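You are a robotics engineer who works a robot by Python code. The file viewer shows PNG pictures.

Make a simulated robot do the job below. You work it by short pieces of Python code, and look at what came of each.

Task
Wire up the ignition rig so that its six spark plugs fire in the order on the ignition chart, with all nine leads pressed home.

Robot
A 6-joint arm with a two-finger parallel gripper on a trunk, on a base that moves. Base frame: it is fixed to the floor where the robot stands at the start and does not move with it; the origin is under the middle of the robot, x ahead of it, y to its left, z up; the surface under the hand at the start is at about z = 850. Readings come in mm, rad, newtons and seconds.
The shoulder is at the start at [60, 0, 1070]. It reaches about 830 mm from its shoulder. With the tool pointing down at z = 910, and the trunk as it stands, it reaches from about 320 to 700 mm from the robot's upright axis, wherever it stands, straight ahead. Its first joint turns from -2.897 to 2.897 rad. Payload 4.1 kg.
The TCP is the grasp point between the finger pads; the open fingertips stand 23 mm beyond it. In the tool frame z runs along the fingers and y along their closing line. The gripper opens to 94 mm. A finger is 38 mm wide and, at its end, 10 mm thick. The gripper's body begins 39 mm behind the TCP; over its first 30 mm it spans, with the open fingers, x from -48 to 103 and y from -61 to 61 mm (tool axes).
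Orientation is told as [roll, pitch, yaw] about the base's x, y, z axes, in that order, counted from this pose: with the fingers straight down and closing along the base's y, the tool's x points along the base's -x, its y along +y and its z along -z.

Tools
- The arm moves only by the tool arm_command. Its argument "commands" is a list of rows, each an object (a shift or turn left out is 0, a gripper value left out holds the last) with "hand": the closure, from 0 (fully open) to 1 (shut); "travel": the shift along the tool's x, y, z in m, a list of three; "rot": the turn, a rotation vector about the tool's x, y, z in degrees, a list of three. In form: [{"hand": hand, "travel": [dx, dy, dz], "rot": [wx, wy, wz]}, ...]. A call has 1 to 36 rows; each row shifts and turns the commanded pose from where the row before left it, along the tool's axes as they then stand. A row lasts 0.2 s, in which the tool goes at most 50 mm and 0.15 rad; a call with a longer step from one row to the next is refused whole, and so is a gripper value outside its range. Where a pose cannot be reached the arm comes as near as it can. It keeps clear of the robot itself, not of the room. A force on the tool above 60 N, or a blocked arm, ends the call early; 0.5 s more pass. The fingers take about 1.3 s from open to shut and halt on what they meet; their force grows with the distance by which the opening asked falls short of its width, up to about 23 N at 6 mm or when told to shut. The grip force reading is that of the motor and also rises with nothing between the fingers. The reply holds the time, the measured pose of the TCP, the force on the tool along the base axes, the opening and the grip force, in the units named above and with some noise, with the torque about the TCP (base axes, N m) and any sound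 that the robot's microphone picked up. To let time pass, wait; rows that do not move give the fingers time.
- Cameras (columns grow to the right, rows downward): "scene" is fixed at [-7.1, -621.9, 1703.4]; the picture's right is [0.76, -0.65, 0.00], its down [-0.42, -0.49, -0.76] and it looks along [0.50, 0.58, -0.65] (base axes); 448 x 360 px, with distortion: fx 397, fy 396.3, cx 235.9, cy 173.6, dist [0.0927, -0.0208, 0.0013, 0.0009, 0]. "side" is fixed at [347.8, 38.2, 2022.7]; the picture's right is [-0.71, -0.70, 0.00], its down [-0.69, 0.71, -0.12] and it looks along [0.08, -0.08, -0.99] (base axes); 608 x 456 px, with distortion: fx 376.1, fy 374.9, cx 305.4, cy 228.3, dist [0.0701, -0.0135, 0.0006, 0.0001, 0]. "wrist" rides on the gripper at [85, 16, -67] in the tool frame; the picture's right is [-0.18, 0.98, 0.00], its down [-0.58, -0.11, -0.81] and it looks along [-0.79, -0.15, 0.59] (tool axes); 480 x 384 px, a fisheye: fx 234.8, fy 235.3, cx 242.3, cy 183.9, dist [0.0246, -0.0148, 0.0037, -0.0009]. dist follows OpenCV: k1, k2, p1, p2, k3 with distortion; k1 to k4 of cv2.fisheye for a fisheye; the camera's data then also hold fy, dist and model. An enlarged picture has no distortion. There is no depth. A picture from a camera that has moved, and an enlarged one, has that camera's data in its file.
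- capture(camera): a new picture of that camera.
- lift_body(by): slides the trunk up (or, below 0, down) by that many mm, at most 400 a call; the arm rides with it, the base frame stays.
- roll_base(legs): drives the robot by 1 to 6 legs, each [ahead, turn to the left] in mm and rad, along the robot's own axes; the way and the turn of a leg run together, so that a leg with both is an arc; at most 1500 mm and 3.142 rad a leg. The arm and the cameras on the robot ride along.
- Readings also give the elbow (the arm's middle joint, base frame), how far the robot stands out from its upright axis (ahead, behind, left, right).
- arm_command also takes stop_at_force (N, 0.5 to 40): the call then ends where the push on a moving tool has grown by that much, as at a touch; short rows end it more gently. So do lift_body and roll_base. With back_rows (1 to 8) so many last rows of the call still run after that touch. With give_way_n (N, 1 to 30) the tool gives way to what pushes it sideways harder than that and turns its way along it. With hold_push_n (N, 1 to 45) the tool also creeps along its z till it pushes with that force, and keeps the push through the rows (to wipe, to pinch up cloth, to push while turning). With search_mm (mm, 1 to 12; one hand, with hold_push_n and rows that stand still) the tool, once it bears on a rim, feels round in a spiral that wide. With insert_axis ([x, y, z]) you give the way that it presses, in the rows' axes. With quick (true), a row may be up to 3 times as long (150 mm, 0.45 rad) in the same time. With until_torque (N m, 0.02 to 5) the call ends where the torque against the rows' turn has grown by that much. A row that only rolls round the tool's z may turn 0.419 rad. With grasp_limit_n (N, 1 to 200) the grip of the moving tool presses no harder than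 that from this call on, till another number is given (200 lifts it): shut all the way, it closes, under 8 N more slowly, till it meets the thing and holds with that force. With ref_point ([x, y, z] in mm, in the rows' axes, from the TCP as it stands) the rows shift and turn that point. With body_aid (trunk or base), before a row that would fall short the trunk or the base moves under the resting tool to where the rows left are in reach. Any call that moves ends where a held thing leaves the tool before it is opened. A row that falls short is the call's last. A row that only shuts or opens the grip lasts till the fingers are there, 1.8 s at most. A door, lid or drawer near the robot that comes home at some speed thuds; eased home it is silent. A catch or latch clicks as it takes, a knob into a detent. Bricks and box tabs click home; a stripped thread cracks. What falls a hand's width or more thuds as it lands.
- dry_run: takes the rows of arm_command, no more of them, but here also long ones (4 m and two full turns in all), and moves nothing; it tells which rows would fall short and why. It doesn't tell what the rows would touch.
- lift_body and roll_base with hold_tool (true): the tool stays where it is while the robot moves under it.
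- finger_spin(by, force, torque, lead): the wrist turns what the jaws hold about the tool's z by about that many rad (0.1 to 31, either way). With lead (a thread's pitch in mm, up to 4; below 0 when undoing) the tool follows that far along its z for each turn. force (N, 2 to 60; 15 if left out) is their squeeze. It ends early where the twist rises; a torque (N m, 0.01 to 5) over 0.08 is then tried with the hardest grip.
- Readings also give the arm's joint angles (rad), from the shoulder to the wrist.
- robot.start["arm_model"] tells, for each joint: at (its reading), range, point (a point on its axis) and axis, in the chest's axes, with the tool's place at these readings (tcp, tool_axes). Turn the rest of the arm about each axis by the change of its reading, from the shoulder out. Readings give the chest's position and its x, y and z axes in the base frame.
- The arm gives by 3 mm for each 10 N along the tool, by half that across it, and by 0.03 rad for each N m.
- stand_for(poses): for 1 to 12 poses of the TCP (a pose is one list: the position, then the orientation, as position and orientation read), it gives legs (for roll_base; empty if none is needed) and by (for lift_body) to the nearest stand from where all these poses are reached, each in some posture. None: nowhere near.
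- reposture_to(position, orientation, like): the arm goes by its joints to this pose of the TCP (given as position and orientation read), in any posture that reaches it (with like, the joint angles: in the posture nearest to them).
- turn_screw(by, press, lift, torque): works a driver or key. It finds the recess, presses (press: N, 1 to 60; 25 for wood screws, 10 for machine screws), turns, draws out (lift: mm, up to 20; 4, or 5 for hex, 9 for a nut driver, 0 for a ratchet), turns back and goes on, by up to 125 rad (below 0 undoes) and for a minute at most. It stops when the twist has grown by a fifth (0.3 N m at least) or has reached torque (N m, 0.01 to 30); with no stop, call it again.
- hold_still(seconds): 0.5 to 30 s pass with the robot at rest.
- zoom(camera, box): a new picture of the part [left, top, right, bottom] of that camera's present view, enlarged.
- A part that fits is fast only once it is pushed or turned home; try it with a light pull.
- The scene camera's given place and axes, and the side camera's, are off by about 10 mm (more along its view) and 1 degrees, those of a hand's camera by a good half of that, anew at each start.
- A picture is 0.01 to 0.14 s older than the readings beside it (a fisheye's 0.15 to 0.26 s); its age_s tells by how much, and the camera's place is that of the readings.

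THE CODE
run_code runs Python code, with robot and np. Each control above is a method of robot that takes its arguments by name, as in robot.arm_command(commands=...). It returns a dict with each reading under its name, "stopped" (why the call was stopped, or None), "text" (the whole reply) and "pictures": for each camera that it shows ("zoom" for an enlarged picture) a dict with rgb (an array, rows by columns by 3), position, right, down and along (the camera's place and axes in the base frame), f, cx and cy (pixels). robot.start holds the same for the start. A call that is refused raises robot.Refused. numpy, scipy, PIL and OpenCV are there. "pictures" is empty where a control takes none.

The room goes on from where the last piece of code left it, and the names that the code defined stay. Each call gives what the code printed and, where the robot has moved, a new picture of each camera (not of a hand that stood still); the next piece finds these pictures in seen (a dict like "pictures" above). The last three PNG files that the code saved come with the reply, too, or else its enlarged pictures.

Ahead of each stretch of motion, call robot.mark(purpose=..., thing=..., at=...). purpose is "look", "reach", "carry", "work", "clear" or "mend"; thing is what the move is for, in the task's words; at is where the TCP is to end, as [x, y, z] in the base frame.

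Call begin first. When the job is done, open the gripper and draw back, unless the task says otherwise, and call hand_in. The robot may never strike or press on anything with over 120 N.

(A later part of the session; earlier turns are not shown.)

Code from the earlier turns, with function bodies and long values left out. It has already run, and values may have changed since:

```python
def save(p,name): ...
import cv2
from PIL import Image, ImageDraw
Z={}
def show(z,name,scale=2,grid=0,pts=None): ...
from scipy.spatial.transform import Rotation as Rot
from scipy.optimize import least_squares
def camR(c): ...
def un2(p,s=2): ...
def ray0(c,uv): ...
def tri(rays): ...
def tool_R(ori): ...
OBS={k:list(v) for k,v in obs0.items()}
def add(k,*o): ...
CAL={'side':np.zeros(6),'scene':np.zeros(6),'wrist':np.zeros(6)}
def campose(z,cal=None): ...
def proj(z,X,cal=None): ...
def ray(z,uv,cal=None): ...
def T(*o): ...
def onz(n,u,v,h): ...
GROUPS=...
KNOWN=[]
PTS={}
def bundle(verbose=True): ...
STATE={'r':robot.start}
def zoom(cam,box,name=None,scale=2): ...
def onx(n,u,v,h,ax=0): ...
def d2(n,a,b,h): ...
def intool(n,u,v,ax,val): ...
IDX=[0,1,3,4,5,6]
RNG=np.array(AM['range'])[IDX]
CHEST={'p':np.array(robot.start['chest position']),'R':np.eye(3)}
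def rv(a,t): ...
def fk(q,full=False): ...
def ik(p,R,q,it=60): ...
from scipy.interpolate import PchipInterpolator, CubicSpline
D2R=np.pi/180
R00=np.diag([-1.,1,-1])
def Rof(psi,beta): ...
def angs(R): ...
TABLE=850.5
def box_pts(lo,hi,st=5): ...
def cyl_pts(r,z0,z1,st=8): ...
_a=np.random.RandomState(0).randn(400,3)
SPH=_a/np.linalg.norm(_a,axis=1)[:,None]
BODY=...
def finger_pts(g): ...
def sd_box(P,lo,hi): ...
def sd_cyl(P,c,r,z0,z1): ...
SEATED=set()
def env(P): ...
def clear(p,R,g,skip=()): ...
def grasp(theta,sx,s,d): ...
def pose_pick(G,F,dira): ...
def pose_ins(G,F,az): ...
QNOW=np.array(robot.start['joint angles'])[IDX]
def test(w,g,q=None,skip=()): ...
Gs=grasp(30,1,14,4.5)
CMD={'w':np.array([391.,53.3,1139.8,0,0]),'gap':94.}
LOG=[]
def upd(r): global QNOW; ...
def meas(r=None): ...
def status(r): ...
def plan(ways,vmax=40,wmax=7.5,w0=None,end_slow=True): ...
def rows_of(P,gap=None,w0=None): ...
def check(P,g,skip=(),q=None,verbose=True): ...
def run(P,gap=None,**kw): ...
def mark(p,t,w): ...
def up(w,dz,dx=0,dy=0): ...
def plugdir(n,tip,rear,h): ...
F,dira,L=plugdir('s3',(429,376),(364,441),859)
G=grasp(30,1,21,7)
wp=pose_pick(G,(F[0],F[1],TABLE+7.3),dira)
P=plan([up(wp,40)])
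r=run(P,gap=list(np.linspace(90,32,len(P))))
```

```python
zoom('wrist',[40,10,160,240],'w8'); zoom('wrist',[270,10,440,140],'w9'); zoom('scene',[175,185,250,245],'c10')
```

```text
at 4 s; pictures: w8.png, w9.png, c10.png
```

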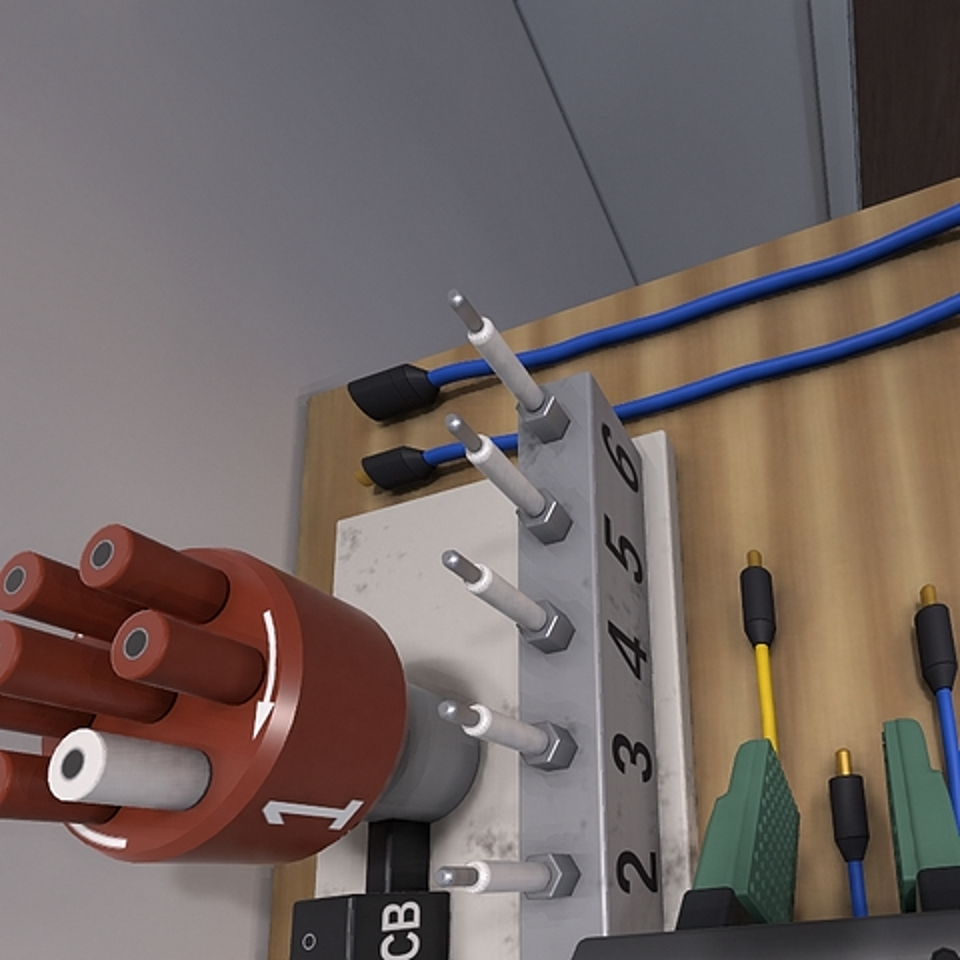

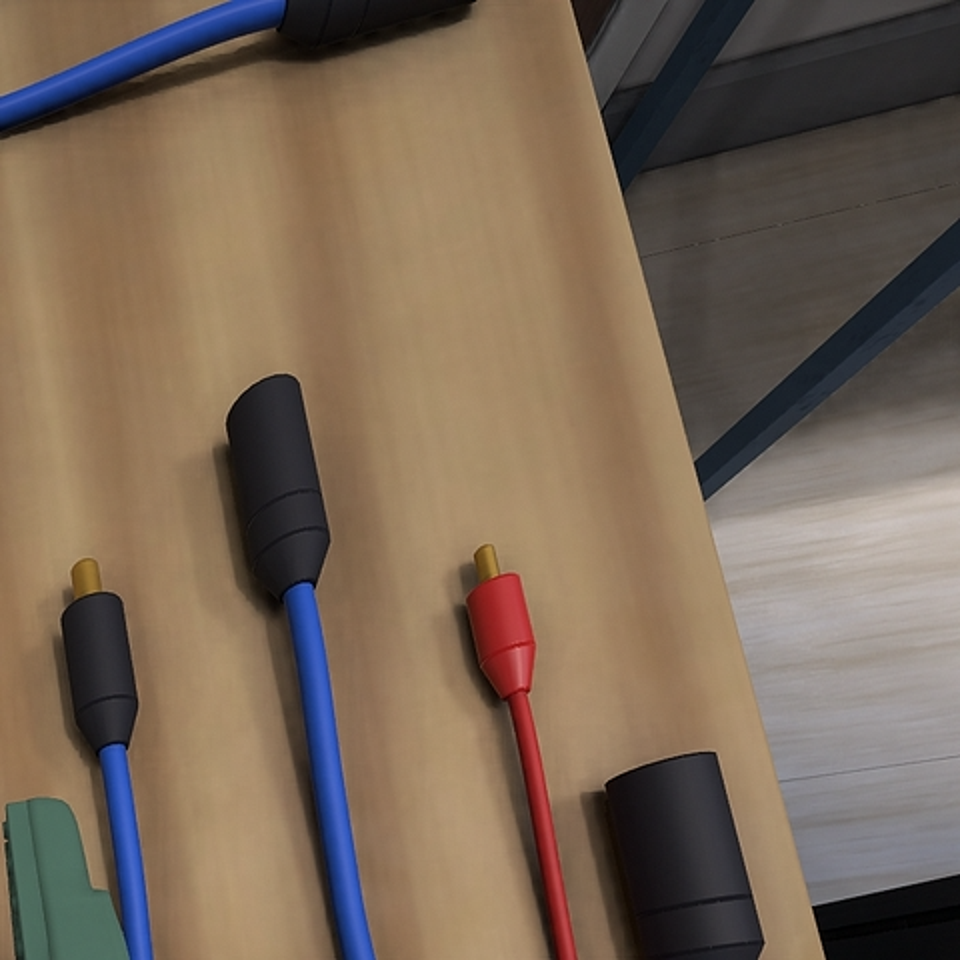

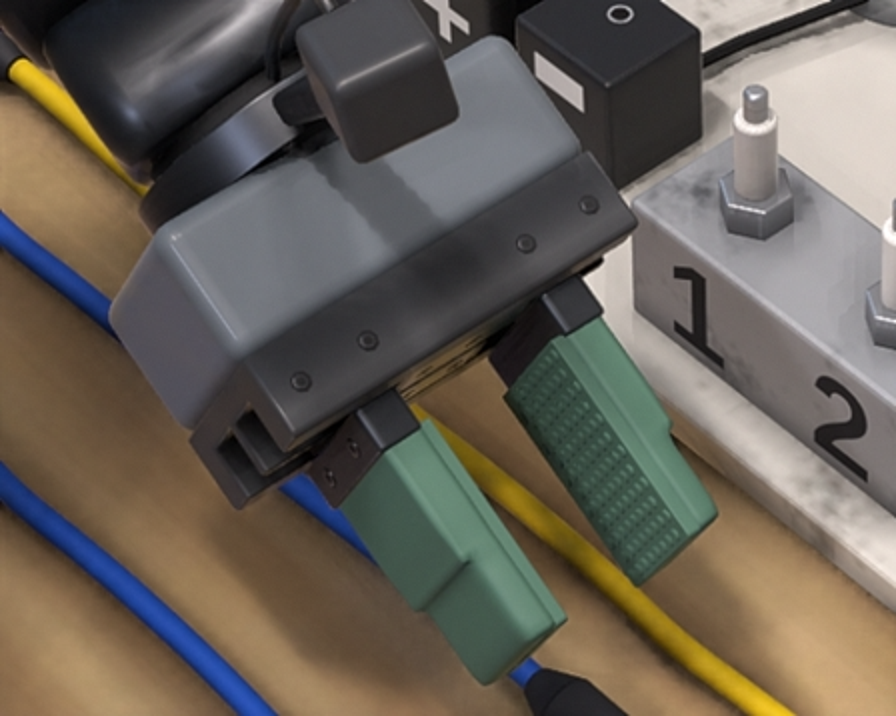

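```python
zoom('wrist',[100,215,385,300],'w10'); zoom('side',[275,200,350,260],'s8')
```

```text
at 4 s; pictures: w10.png, s8.png
```

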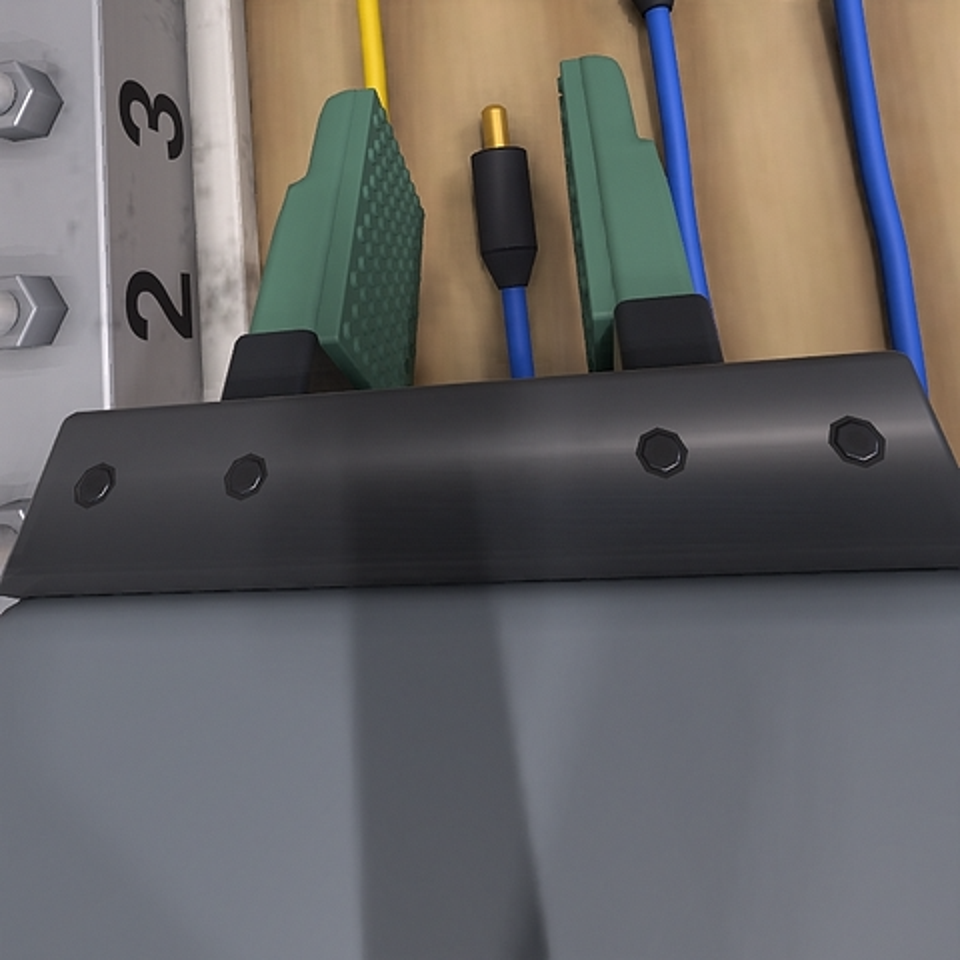

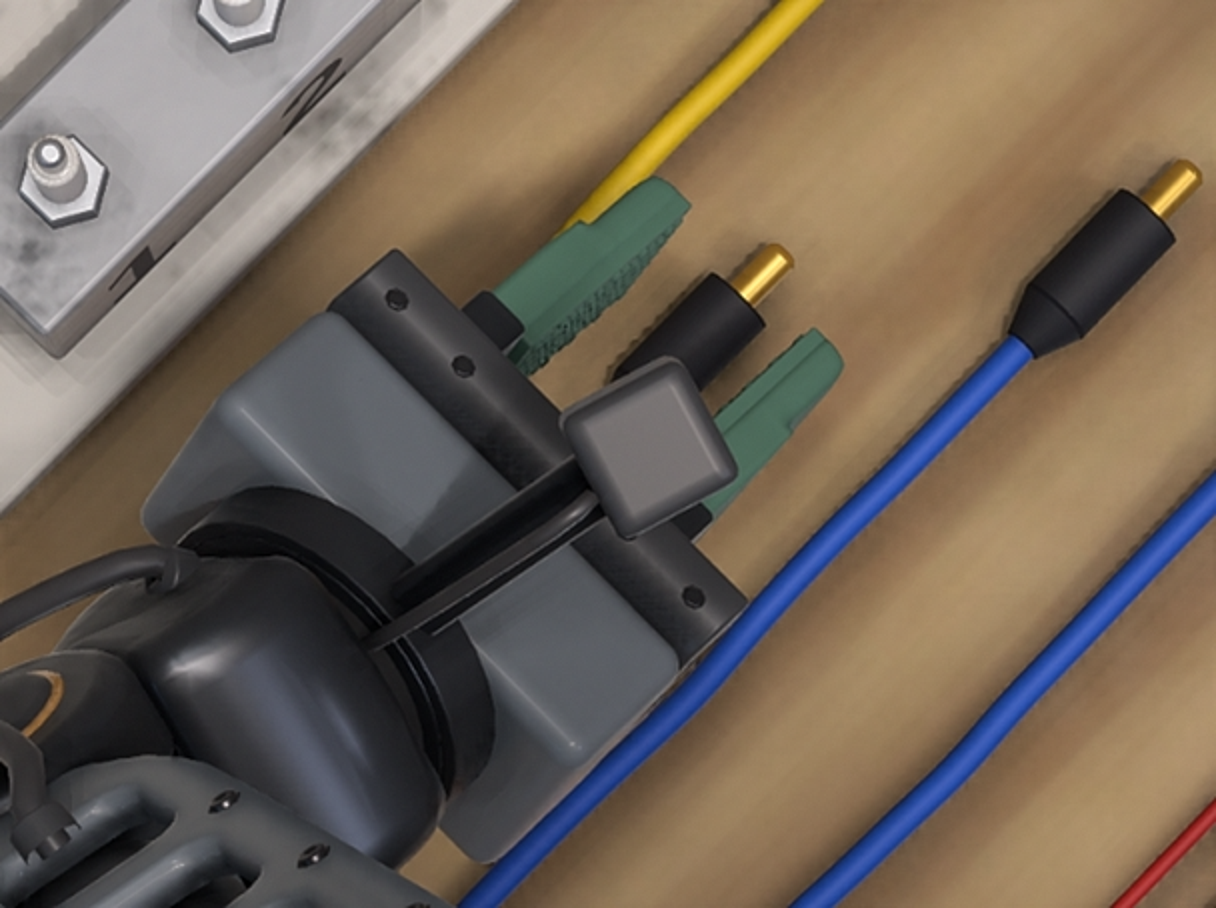

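```python
TOOLOBS=[('w10',95,485,0),('w10',246,476,1),('w10',662,452,2),('w10',857,441,3),
('s8',397,299,0),('s8',464,366,1),('s8',694,597,3),
('c10',588,204,0),('c10',525,243,1),('c10',367,340,2),('c10',300,381,3),
('c6',412,352,0),('c6',361,316,1),('c6',243,229,2),('c6',197,195,3)]
KNOWN+= [('w7',334,465,(18.3,-15.9,22.3),.7),('w7',616,423,(18.3,15.9,22.3),.7),('w7',409,652,(-18.3,-15.9,22.3),.7),('s8',690,205,(18.5,-15.9,22.5),.7),('s8',811,328,(18.5,15.9,22.5),.7),('c10',566,618,(18.5,15.9,22.5),.7),('c10',640,586,(-18.5,-15.9,22.5),1)]
add('W',('w8',73,764));add('E',('w8',135,644));add('D',('w8',103,553));add('C',('w8',15,579));add('CB',('w8',309,941))
add('P6',('w8',454,295));add('P5',('w8',451,420));add('P4',('w8',448,557));add('P3',('w8',444,709));add('P2',('w8',442,877))
add('corner3',('w8',336,521));add('corner2',('w8',665,432));add('b1R',('w7',515,490),('s8',787,251));add('b2R',('w7',724,89),('s8',1195,167));add('rR',('w9',484,548));add('yR',('w8',753,552));add('MI',('c10',620,13))
PRI={}
SCR=np.array([28.,42,23,-50]); POSE={}
def pkey(z): return tuple(np.round(z['tp'],1))
def bundle(verbose=True):
    global SCR
    keys=list(OBS); cams=['side','scene','wrist']
    names=sorted({n for k in keys for n,_,_ in OBS[k]}|{k[0] for k in KNOWN}|{k[0] for k in TOOLOBS})
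    pk=sorted({pkey(Z[n]) for n in names if Z[n]['cam']=='wrist'}|{pkey(Z[k[0]]) for k in KNOWN+TOOLOBS}); npk=len(pk)
    sc=np.array([1,1,1,1000,1000,1000.])
    x0=np.concatenate([CAL[c]*sc for c in cams]+[SCR]+[POSE.get(k,np.zeros(6)) for k in pk]+[PTS[k] if k in PTS else T(*OBS[k])[0] for k in keys])
    CR={n:camR(Z[n]) for n in names}
    def dirn(n,u,v):
        z=Z[n];uv=un2((u,v)); d=np.array([(uv[0]-z['cx'])/z['f'],(uv[1]-z['cy'])/z['f'],1.]); return d/np.linalg.norm(d)
    O=[(k,n,dirn(n,u,v)) for k in keys for n,u,v in OBS[k]]
    def f(x,det=False):
        cal={c:x[6*i:6*i+6]/sc for i,c in enumerate(cams)}; cr={c:Rot.from_rotvec(cal[c][3:]).as_matrix() for c in cams}
        s=x[18:22]; po=dict(zip(pk,x[22:22+6*npk].reshape(-1,6))); P=dict(zip(keys,x[22+6*npk:].reshape(-1,3))); r=[];D=[]
        pr={k:Rot.from_rotvec(v[3:]/1000).as_matrix() for k,v in po.items()}
        for i,c in enumerate(cams): r.append(x[6*i:6*i+6]/(np.array([7,7,12,12,12,12.])*(0.55 if c=='wrist' else 1)))
        for v in po.values(): r.append(v/[.5,.5,.5,3,3,3])
        cp={}
        for n in names:
            z=Z[n]; p=np.array(z['position'])+CR[n]@cal[z['cam']][:3]; R=CR[n]@cr[z['cam']]
            if z['cam']=='wrist':
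                k=pkey(z); p=z['tp']+po[k][:3]+pr[k]@(p-z['tp']); R=pr[k]@R
            cp[n]=(p,R)
        def res(n,d,X):
            p,R=cp[n]; q=(X-p)@R; return q-d*(q@d)
        def tw(n,pt):
            z=Z[n];k=pkey(z); return z['tp']+po[k][:3]+pr[k]@z['tR']@np.array(pt,float)
        for k,n,d in O:
            e=res(n,d,P[k]); r.append(e/(0.3 if k[0].isupper() or k[0]=='1' else 0.9)); D.append((k,n,np.linalg.norm(e)))
        for n,u,v,pt,sg in KNOWN:
            e=res(n,dirn(n,u,v),tw(n,pt)); r.append(e/sg); D.append(('K',n,np.linalg.norm(e)))
        for n,u,v,i in TOOLOBS:
            e=res(n,dirn(n,u,v),tw(n,(s[0],[-s[1],-s[2],s[2],s[1]][i],s[3]))); r.append(e/.25); D.append(('S',n,np.linalg.norm(e)))
        for g,sg in GROUPS:
            h=np.array([P[k][2] for k in g]); r.append((h-h.mean())/sg)
        for k,(p,sg) in PRI.items(): r.append((P[k]-p)/np.array(sg))
        return (cal,P,D,s,po) if det else np.concatenate(r)
    s=least_squares(f,x0,loss='soft_l1',f_scale=2,max_nfev=25)
    cal,P,D,SCR,po=f(s.x,True); CAL.update(cal); PTS.update(P); POSE.update(po)
    if verbose:
        for c in cams: print(c,CAL[c][:3],np.degrees(CAL[c][3:]).round(2).tolist())
        for k in keys: print(k,P[k],[(n,round(float(e),1)) for kk,n,e in D if kk==k and e>0.5])
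        print([(kk,n,round(float(e),1)) for kk,n,e in D if kk in'KS']); print(SCR,po)
bundle()
```

```text
side [-6.  -0.3  6.3] [0.06, 0.11, -0.07]
scene [ 7.5 12.7 14. ] [0.22, 0.99, 1.41]
wrist [-1.9 -2.  -3.7] [0.23, 0.55, -0.37]
W [ 640.8 -121.8  957.9] []
A [ 678.7 -122.   957.9] []
B [ 697.7 -154.6  957.9] []
C [ 678.6 -187.6  957.8] []
D [ 640.6 -187.5  957.9] []
E [ 621.9 -154.6  957.8] []
M [ 659.8 -154.6  964.8] []
CB [659.7 -65.  900. ] []
P3 [ 542.  -129.8  938.9] []
P4 [ 541.9 -179.7  939. ] []
P5 [ 542.  -229.4  939. ] [('w6', 0.6)]
P6 [ 541.8 -279.2  938.8] []
12V [564.9 184.  899.9] []
yR [ 467.6 -236.6  858.3] [('w2', 0.6)]
b1R [ 433.2 -127.2  858.2] [('s3', 0.8)]
b2R [ 385.4 -198.8  858.5] [('w2', 0.5)]
b3R [ 336.4 -232.3  858.1] []
rR [ 290.9 -184.2  854.9] []
b4R [ 268.2 -122.5  858.7] []
gN [309.2 361.4 855.2] []
corner [510.8 237.2 860.5] [('s4', 0.6), ('w3', 0.6)]
corner2 [ 511.3 -318.6  859.9] [('s5', 0.9), ('c4', 0.5)]
corner3 [ 728.6 -318.2  860.7] [('s5', 0.6), ('w8', 1.3)]
PL [565.1  89.4 900. ] []
MI [565.2  44.4 900. ] []
COIL [664.6  39.6 964.9] []
P1 [542.1 -30.2 938.8] [('s2', 1.0), ('w2', 0.5)]
P2 [542.2 -79.9 938.8] [('w6', 0.6)]
yL [467.3 220.3 858.2] []
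b3L [333.1 225.9 858.3] [('w3', 0.5), ('c2', 0.6)]
b6N [ 259.4 -403.6  858.5] []
gF [620.3 361.  854.6] [('w3', 1.3), ('w5', 0.6)]
rL [289.6 127.2 854.9] []
b4L [268.6 335.9 858.3] []
b5F [ 719.1 -349.4  858.3] []
[('K', 'w6', 0.4), ('K', 'w6', 1.3), ('K', 'w5', 0.4), ('K', 'w5', 0.7), ('K', 'c6', 0.8), ('K', 'c6', 0.5), ('K', 'w7', 0.7), ('K', 'w7', 1.0), ('K', 'w7', 1.0), ('K', 's8', 0.9), ('K', 's8', 1.0), ('K', 'c10', 1.2), ('K', 'c10', 2.2), ('S', 'w10', 0.1), ('S', 'w10', 0.1), ('S', 'w10', 0.0), ('S', 'w10', 0.1), ('S', 's8', 0.1), ('S', 's8', 0.1), ('S', 's8', 0.3), ('S', 'c10', 0.2), ('S', 'c10', 0.1), ('S', 'c10', 0.0), ('S', 'c10', 0.1), ('S', 'c6', 0.2), ('S', 'c6', 0.1), ('S', 'c6', 0.1), ('S', 'c6', 0.1)]
[ 26.2  39.2  21.5 -48. ] {(np.float64(390.2), np.float64(52.4), np.float64(1139.5)): array([ 0.1, -0. , -0.2,  2. ,  0.8,  0.1]), (np.float64(431.9), np.float64(-82.1), np.float64(919.4)): array([-0.1,  0.1,  0.3, -0. ,  0.1,  0.8])}
at 4 s; pictures: none, as the robot has not moved
```

```python
TABLE=850.0
F,dira,L=plugdir('w7',(523,562),(544,764),857.5); print(F,dira,L)
F2,dira2,L=plugdir('s8',(738,298),(680,357),857.5); print(F2,dira2)
G=grasp(30,1,21,7.3)
wp=pose_pick(G,(F[0],F[1],TABLE+7.3),dira); wp[3]=(wp[3]+180)%360-180; print(wp)
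mark('reach','blue lead, pin end (for plug 4)',wp)
r=run(plan([up(wp,4,0.5)]),gap=28)
r=run(np.array([up(wp,z,0.5) for z in (2.5,1,0,-1,-2,-3)]),stop_at_force=2.5)
print(r['text'])
```

```text
[ 433.2 -113.7  857.5] -90.25207976216079 37.6198367919071
[ 433.5 -113.4  857.5] -89.88348133771235
[433.4 -82.2 878.   89.7 -60. ]
t 5.0 stop None meas [436.7 -83.  882.1  89.6 -60. ] cmd [433.9 -82.2 882.   89.7 -60. ] F [-0.1, 0.0, 0.0] gap 27.9 gf 0.1 q [-11.  42. 118. -69.  65. -21.]
    joints allow a turn about the tool's z of : [3.316, -2.618]
t 6.6 stop stopped in row 6: the force on the tool changed by as much as was asked; the commanded pose now lies on the row's line, as far along as the tool got meas [435.3 -82.6 877.6  89.6 -60. ] cmd [435.3 -82.6 877.6  89.6 -60. ] F [-0.5, -0.2, 0.1] gap 27.9 gf 0.2 q [-11.  43. 118. -70.  65. -20.]
    joints allow a turn about the tool's z of : [3.316, -2.618]
    stopped in row 6 : the force on the tool changed by as much as was asked; the commanded pose now lies on the row's line, as far along as the tool got
t: 6.6
position: [435.3, -82.6, 877.6]
orientation: [-0.003, 1.047, 1.561]
wrist_force: [-0.5, -0.2, 0.1]
moment: [-0.01, -0.01, 0.02]
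finger_gap: 27.9
gripper_force: 0.2
joint angles: [-0.185, 0.75, 0.0, 2.063, -1.215, 1.136, -0.356]
elbow: [293.5, 47.3, 1272.9]
joints allow a turn about the tool's z of: [3.316, -2.618]
trunk travel left (down, up): [-500.0, 90.0]
robot x, y, heading: [-0.3, 0.6, -0.001]
stands out: [484.0, 255.0, 273.0, 268.0]
chest position: [-0.1, -0.1, 1069.3]
chest axes: [[1.0, 0.0, 0.0], [0.0, 1.0, -0.0001], [0.0, 0.0001, 1.0]]
stopped in row 6: the force on the tool changed by as much as was asked; the commanded pose now lies on the row's line, as far along as the tool got
at 7 s; pictures: scene, wrist, side
```

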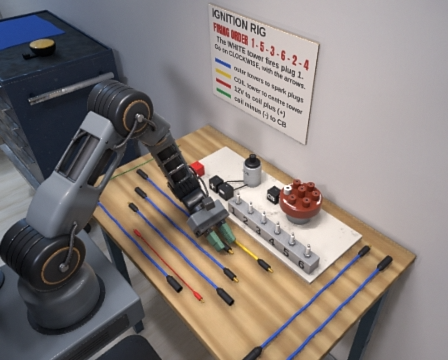

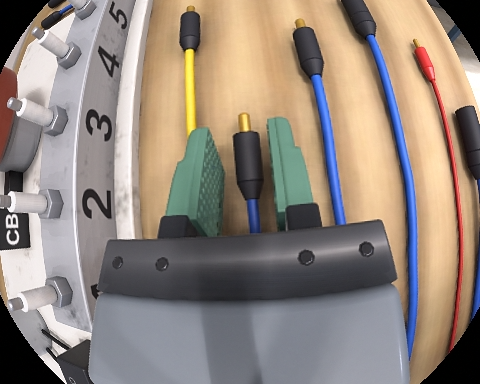

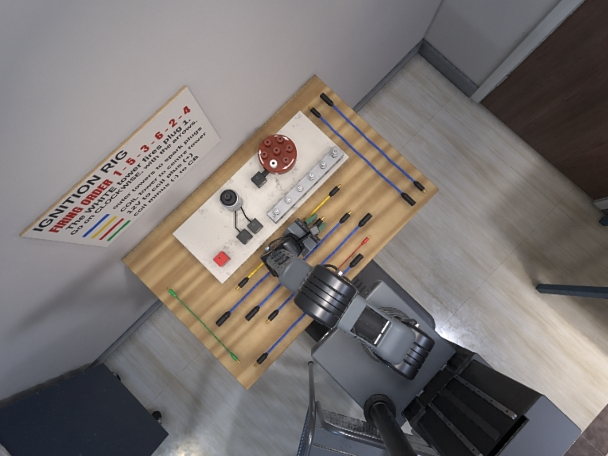

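```python
def grip(g,**kw):
    r=robot.arm_command(commands=[{'hand':float(np.clip(1-g/94,0,1))}],**kw); upd(r); status(r); return r
r=grip(0)
zoom('wrist',[190,90,310,230],'w11')
```

```text
t 7.3 stop None meas [435.2 -82.4 877.6  89.9 -60. ] cmd [435.3 -82.6 877.6  89.6 -60. ] F [-0.3, -0.2, 0.6] gap 14.8 gf 23.4 q [-11.  43. 118. -70.  65. -20.]
    mean force : [0.04, -0.22, 0.36]
    joints allow a turn about the tool's z of : [3.316, -2.618]
at 7 s; pictures: scene, wrist, side, w11.png
```

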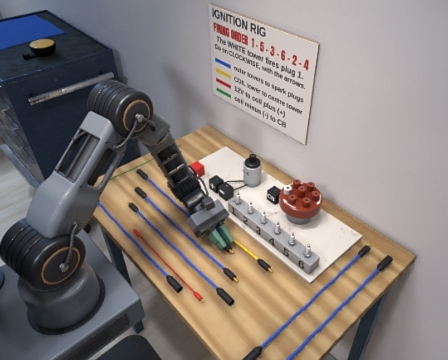

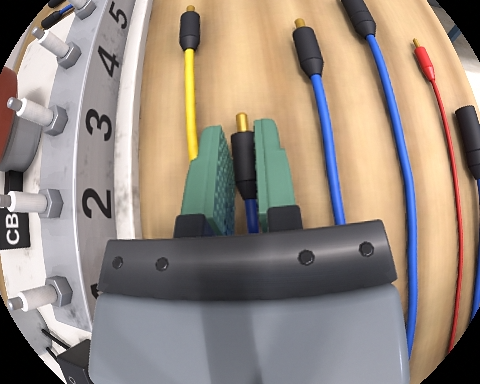

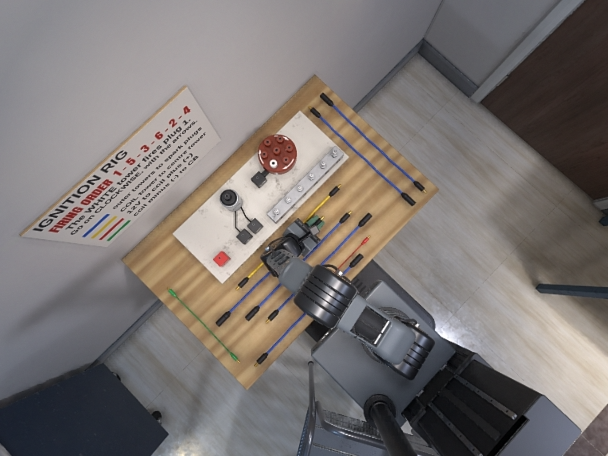

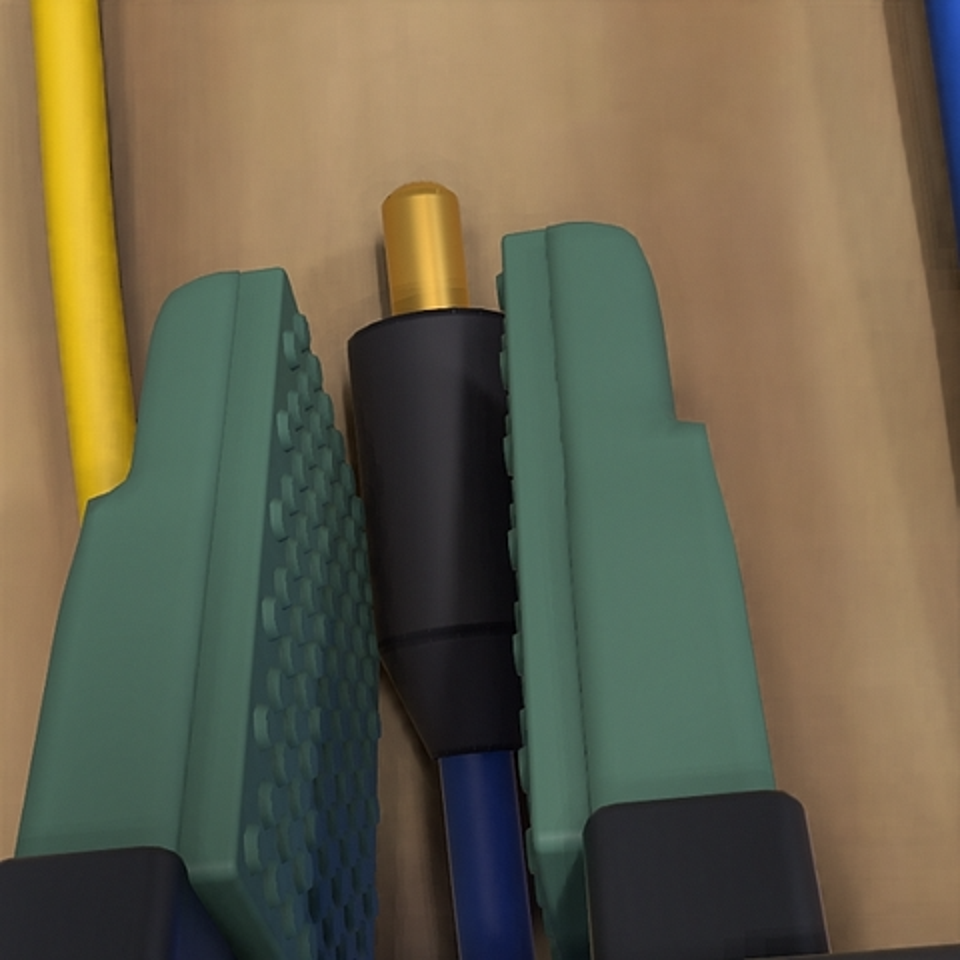

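```python
AZ=235
wi=pose_ins(G,PTS['E']+[0,0,13+12],AZ); print(wi)
w0=CMD['w'].copy()
P=plan([up(w0,45,0,-12),[445,-200,1080,85,-35],[490,-245,1140,72,0]])
check(P[3:],15)
mark('carry','blue lead, pin end to the tower for plug 4',wi)
r=run(P)
zoom('wrist',[190,90,310,230],'w12')
```

```text
[ 610.1 -171.6 1014.2   55.    30. ]
rows 11 ikerr 0.000 limit margin [134.  93.  25.  98.  35.  70.] max dq 12 min|q6| 59 qend [  30.   23.   77.   -0.   80. -102.] clear [(61.4, 'body', 'P2', 0), (87.8, 'body', 'P2', 1), (105.9, 'finger', 'P4', 2)]
t 10.5 stop None meas [ 488.7 -243.9 1142.6   72.2   -0.3] cmd [ 490. -245. 1140.   72.    0.] F [-0.6, 0.4, -0.3] gap 14.7 gf 23.2 q [  30.   23.   78.   -0.   80. -102.]
    joints allow a turn about the tool's z of : [4.712, -1.222]
at 10 s; pictures: scene, wrist, side, w12.png
```

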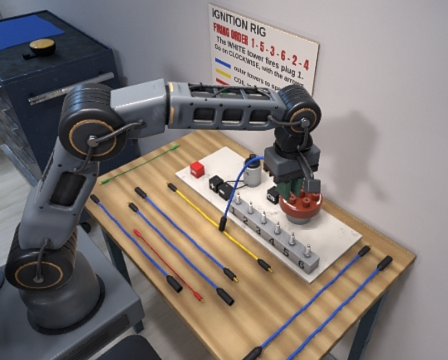

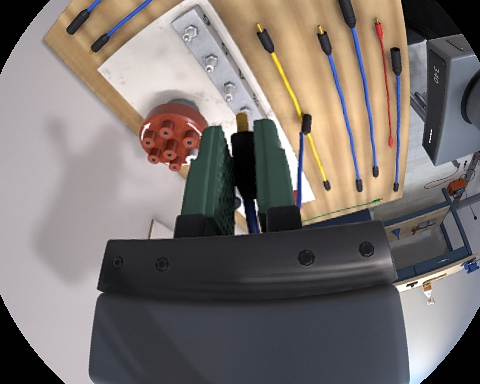

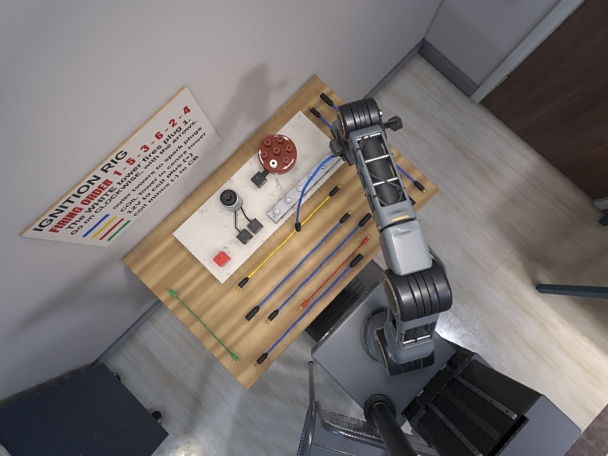

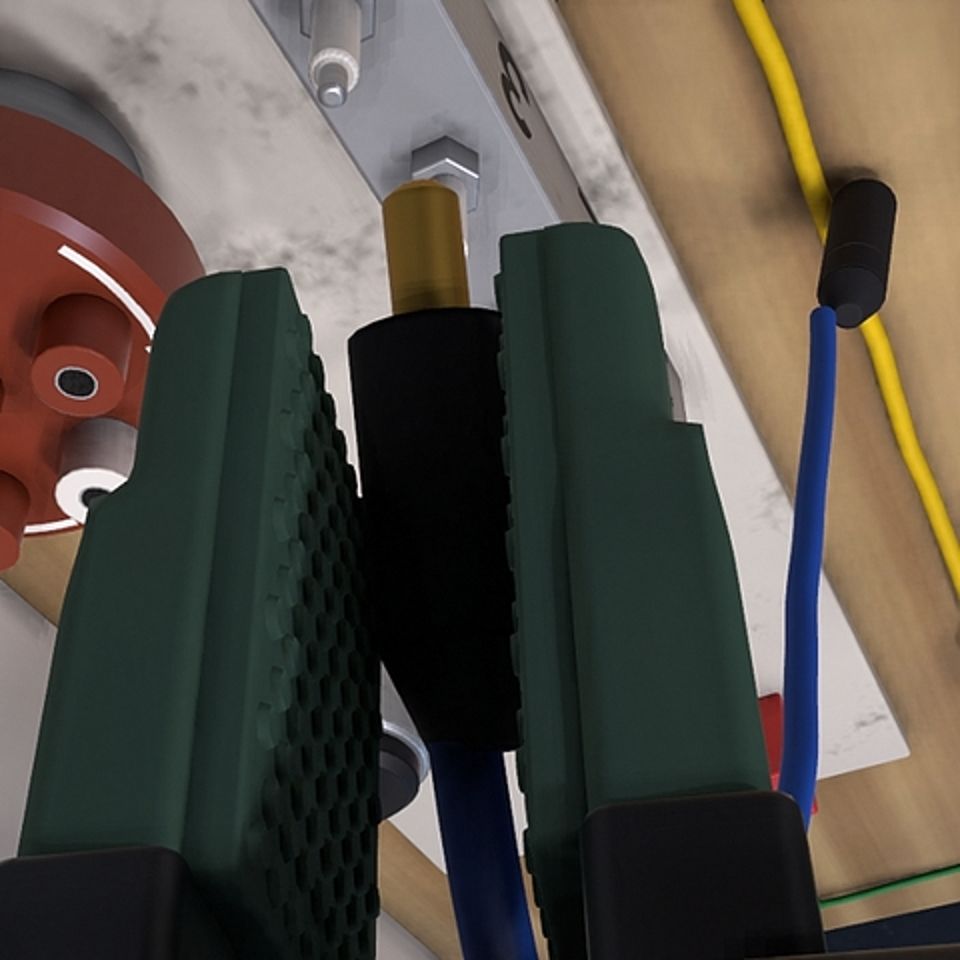

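```python
zoom('scene',[195,135,335,250],'c11'); zoom('side',[265,130,385,240],'s9')
```

```text
at 15 s; pictures: c11.png, s9.png
```

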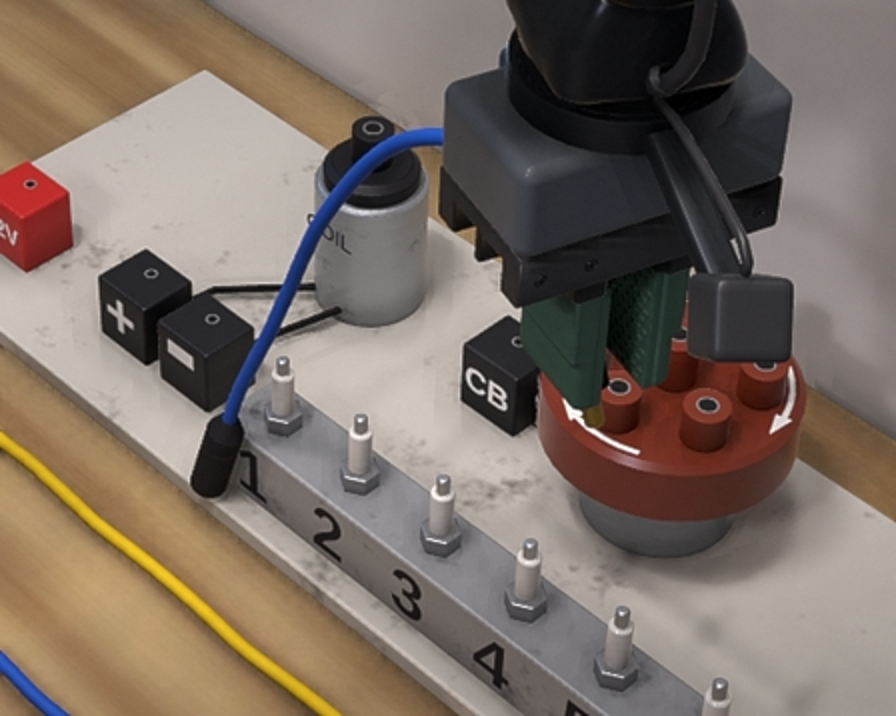

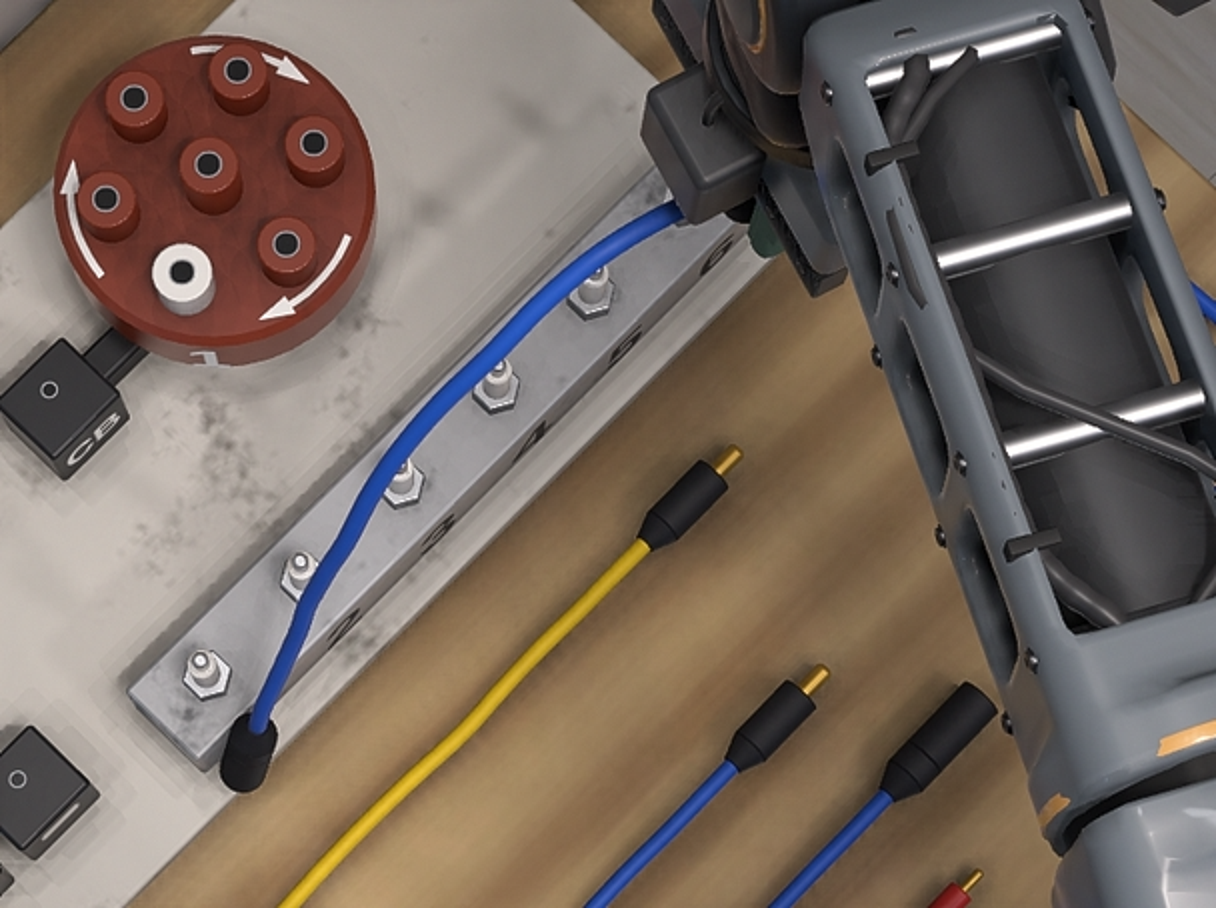

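```python
import time
ims=[]
for i in range(6):
    z=zoom('side',[265,130,385,240]); ims.append(cv2.resize(z['rgb'],(400,300))); time.sleep(.13)
Image.fromarray(np.vstack([np.hstack(ims[:3]),np.hstack(ims[3:])])).save('m.png')
zoom('scene',[195,135,335,250],'c11'); zoom('side',[265,130,385,240],'s9')
```

```text
at 15 s; pictures: m.png, c11.png, s9.png
```

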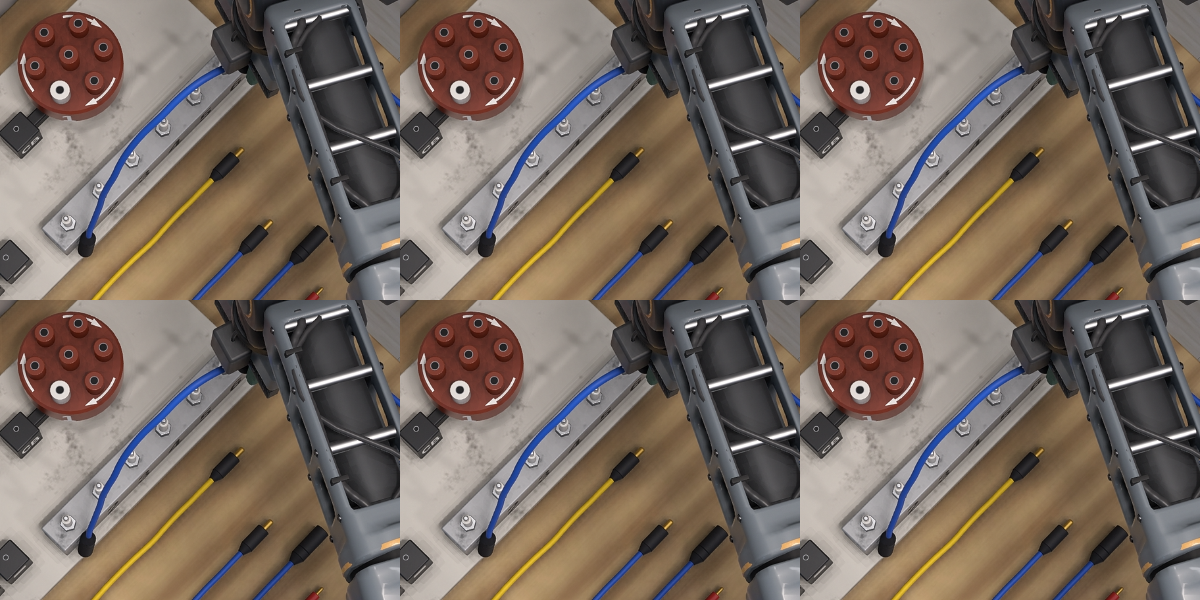

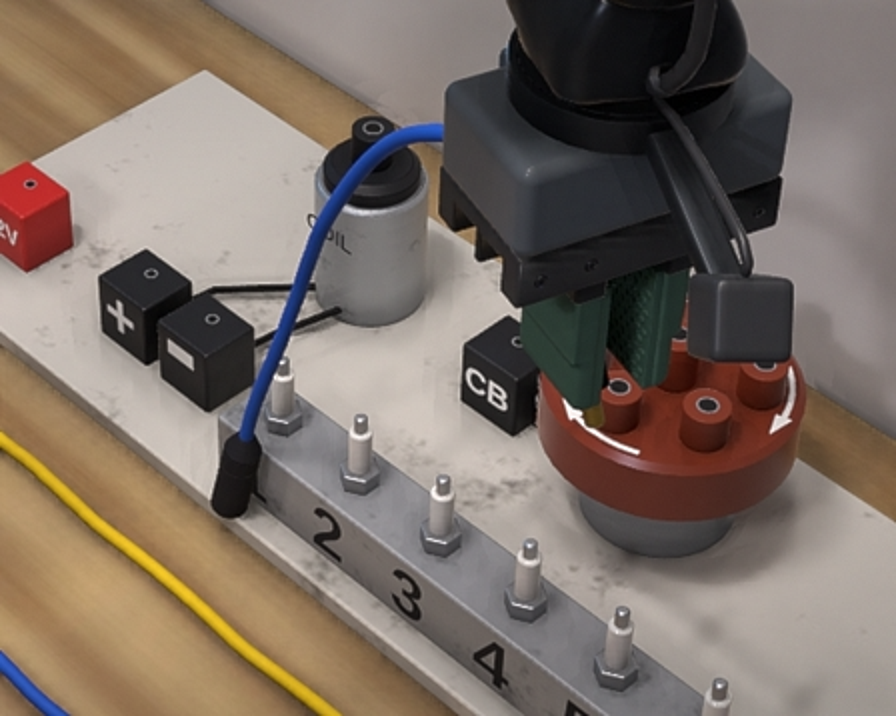

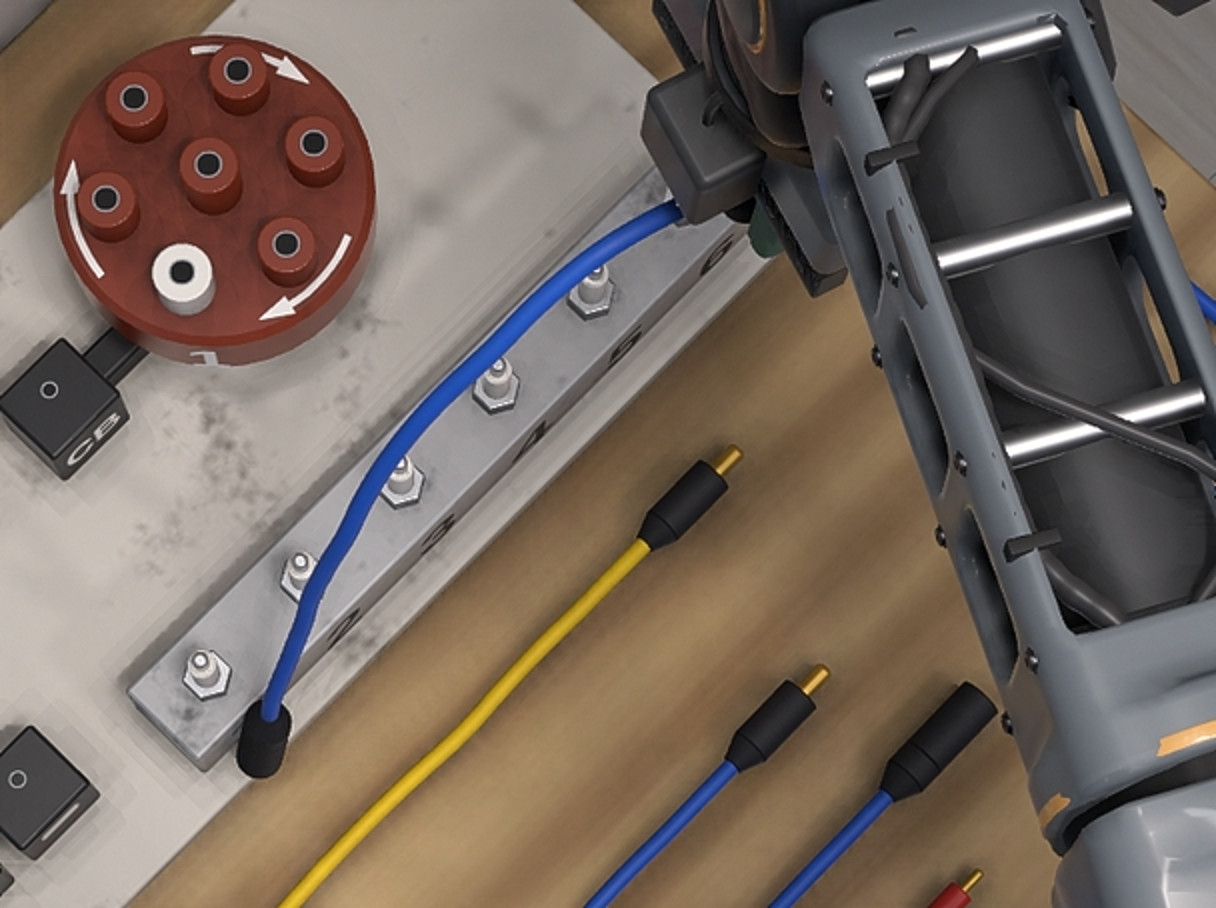

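```python
print('boot rear',T(('c11',246,437),('s9',270,715)),'tip',T(('c11',229,503),('s9',258,760)))
def curve3d(n1,pts1,n2,pts2):
    from scipy.interpolate import splprep,splev
    t2,_=splprep(np.array(pts2,float).T,s=0,k=min(3,len(pts2)-1)); S=np.array(splev(np.linspace(-.05,1.05,300),t2)).T; out=[]
    for p in pts1:
        c=[T((n1,*p),(n2,*s)) for s in S]; out.append(min(c,key=lambda x:x[1][0]))
    return out
for x,e in curve3d('c11',[(440,133),(400,140),(360,172),(322,230),(296,300),(268,375),(246,437)],'s9',[(676,212),(600,253),(530,311),(480,365),(420,425),(375,485),(340,555),(308,605),(270,715)]): print(x,round(e[0],1))
w=meas(); R=Rof(*w[3:]); rear=w[:3]+R@(G['F']-39*G['a']); print('rear',rear,R@G['a'])
from scipy.optimize import minimize
def rod2d(lg,mb,ang0,L=356,n=24,Lb=53):
    # lg = (EI/w)^(1/3), mb = end mass in mm of cable
    ds=L/n
    def E(th):
        t=np.concatenate([[ang0],th]); z=np.cumsum(np.sin(th[:-1])*ds); zc=z-np.sin(th[:-1])*ds/2
        k=np.diff(t); wgt=np.ones(n+1); wgt[0]=wgt[-1]=2
        return (lg**3*.5*np.sum(wgt*k**2)/ds+ds*zc.sum()+mb*(z[-1]+Lb/2*np.sin(th[-1])))/1e4
    th=minimize(E,np.linspace(ang0,-1.5,n+1),method='BFGS').x
    l=np.r_[np.full(n,ds),Lb]; return np.stack([np.r_[0,np.cumsum(l*np.cos(th))],np.r_[0,np.cumsum(l*np.sin(th))]],1)
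for lg,mb in [(100,100),(120,100),(120,200),(140,200),(140,300)]:
    c=rod2d(lg,mb,60*D2R); c2=rod2d(lg,mb,90*D2R); print(lg,mb,'apex',c[c[:,1].argmax()],'rear',c[-2],'tip',c[-1],'| vertical: apex',c2[c2[:,1].argmax()],'tip',c2[-1])
```

```text
boot rear (array([514.8, -35.4, 913.2]), [np.float64(0.23729431075593999), np.float64(0.23729431075595706)]) tip (array([513.5, -23.8, 863.3]), [np.float64(0.4939859191280468), np.float64(0.4939859191278377)])
[ 509.1 -149.6 1150.1] 0.1
[ 511.2 -127.9 1133.5] 0.1
[ 515.7 -102.9 1101.6] 0.1
[ 515.1  -83.1 1061.4] 0.1
[ 517.5  -65.3 1011.7] 0.1
[518.9 -46.2 955.6] 0.0
[514.9 -35.6 913.3] 0.0
rear [ 495.3 -223.3 1138.7] [-0.2 -0.5 -0.9]
100 100 apex [25.2 13.7] rear [ 103.9 -281.6] tip [ 105.  -334.6] | vertical: apex [30.2 26.7] tip [ 111.1 -307.1]
120 100 apex [38.3 18.3] rear [ 143.8 -254.1] tip [ 148.2 -306.9] | vertical: apex [39.8 36.1] tip [ 158.5 -268.5]
120 200 apex [24.2 15.8] rear [ 122.1 -267.4] tip [ 123.8 -320.4] | vertical: apex [42.2 31.2] tip [ 130.8 -287.8]
140 200 apex [37.4 20.9] rear [ 158.6 -240.7] tip [ 163.8 -293.4] | vertical: apex [51.9 40.5] tip [ 174.3 -250.3]
140 300 apex [38.1 18.9] rear [ 140.1 -253.1] tip [ 142.9 -306. ] | vertical: apex [39.4 36.7] tip [ 150.8 -268.3]
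at 15 s; pictures: none, as the robot has not moved
```

```python
wi=pose_ins(G,PTS['E']+[0,0,13+10],AZ)
P=plan([[505,-232,1160,108,-3],[525,-212,1100,112,0],[555,-195,1050,95,12],up(wi,6,-12,-5)+[0,0,0,6,-3],wi],vmax=22,wmax=6)
check(P,15)
r=run(P)
```

```text
rows 23 ikerr 0.000 limit margin [134.  76.  67. 131.  34.  35.] max dq 5 min|q6| 64 qend [ 26.  42.  73.  33.  64. -96.] clear [(26.4, 'finger', 'D', 22), (29.4, 'finger', 'D', 21), (35.6, 'finger', 'D', 20)]
t 20.5 stop None meas [ 610.1 -171.7 1012.1   55.1   29.9] cmd [ 610.1 -171.6 1012.2   55.    30. ] F [0.5, 0.3, -0.2] gap 14.7 gf 23.5 q [ 26.  42.  74.  33.  64. -96.]
    joints allow a turn about the tool's z of : [4.538, -1.222]
at 20 s; pictures: scene, wrist, side
```

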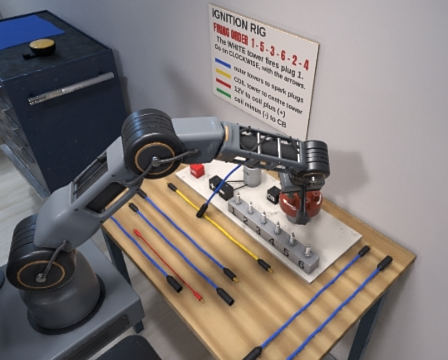

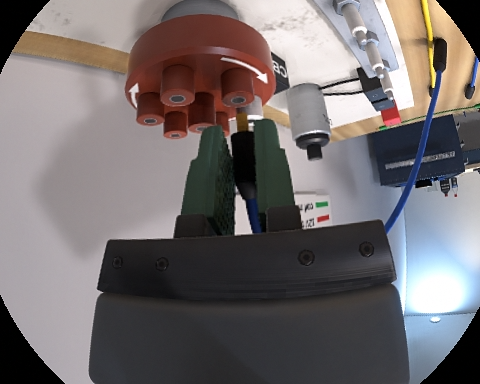

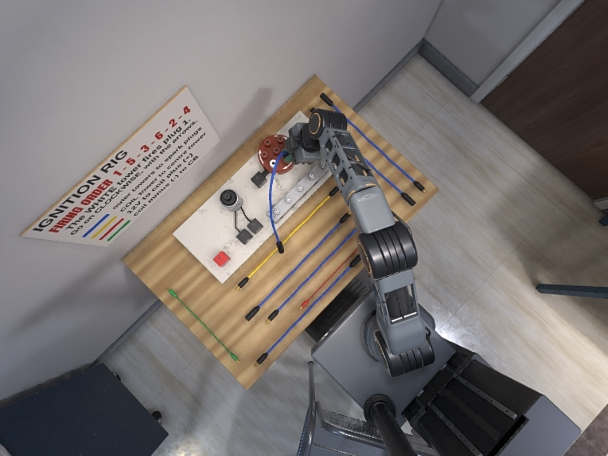

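```python
zoom('wrist',[190,60,290,160],'w13'); zoom('side',[255,130,330,190],'s10'); zoom('scene',[265,165,340,225],'c12')
```

```text
at 20 s; pictures: w13.png, s10.png, c12.png
```

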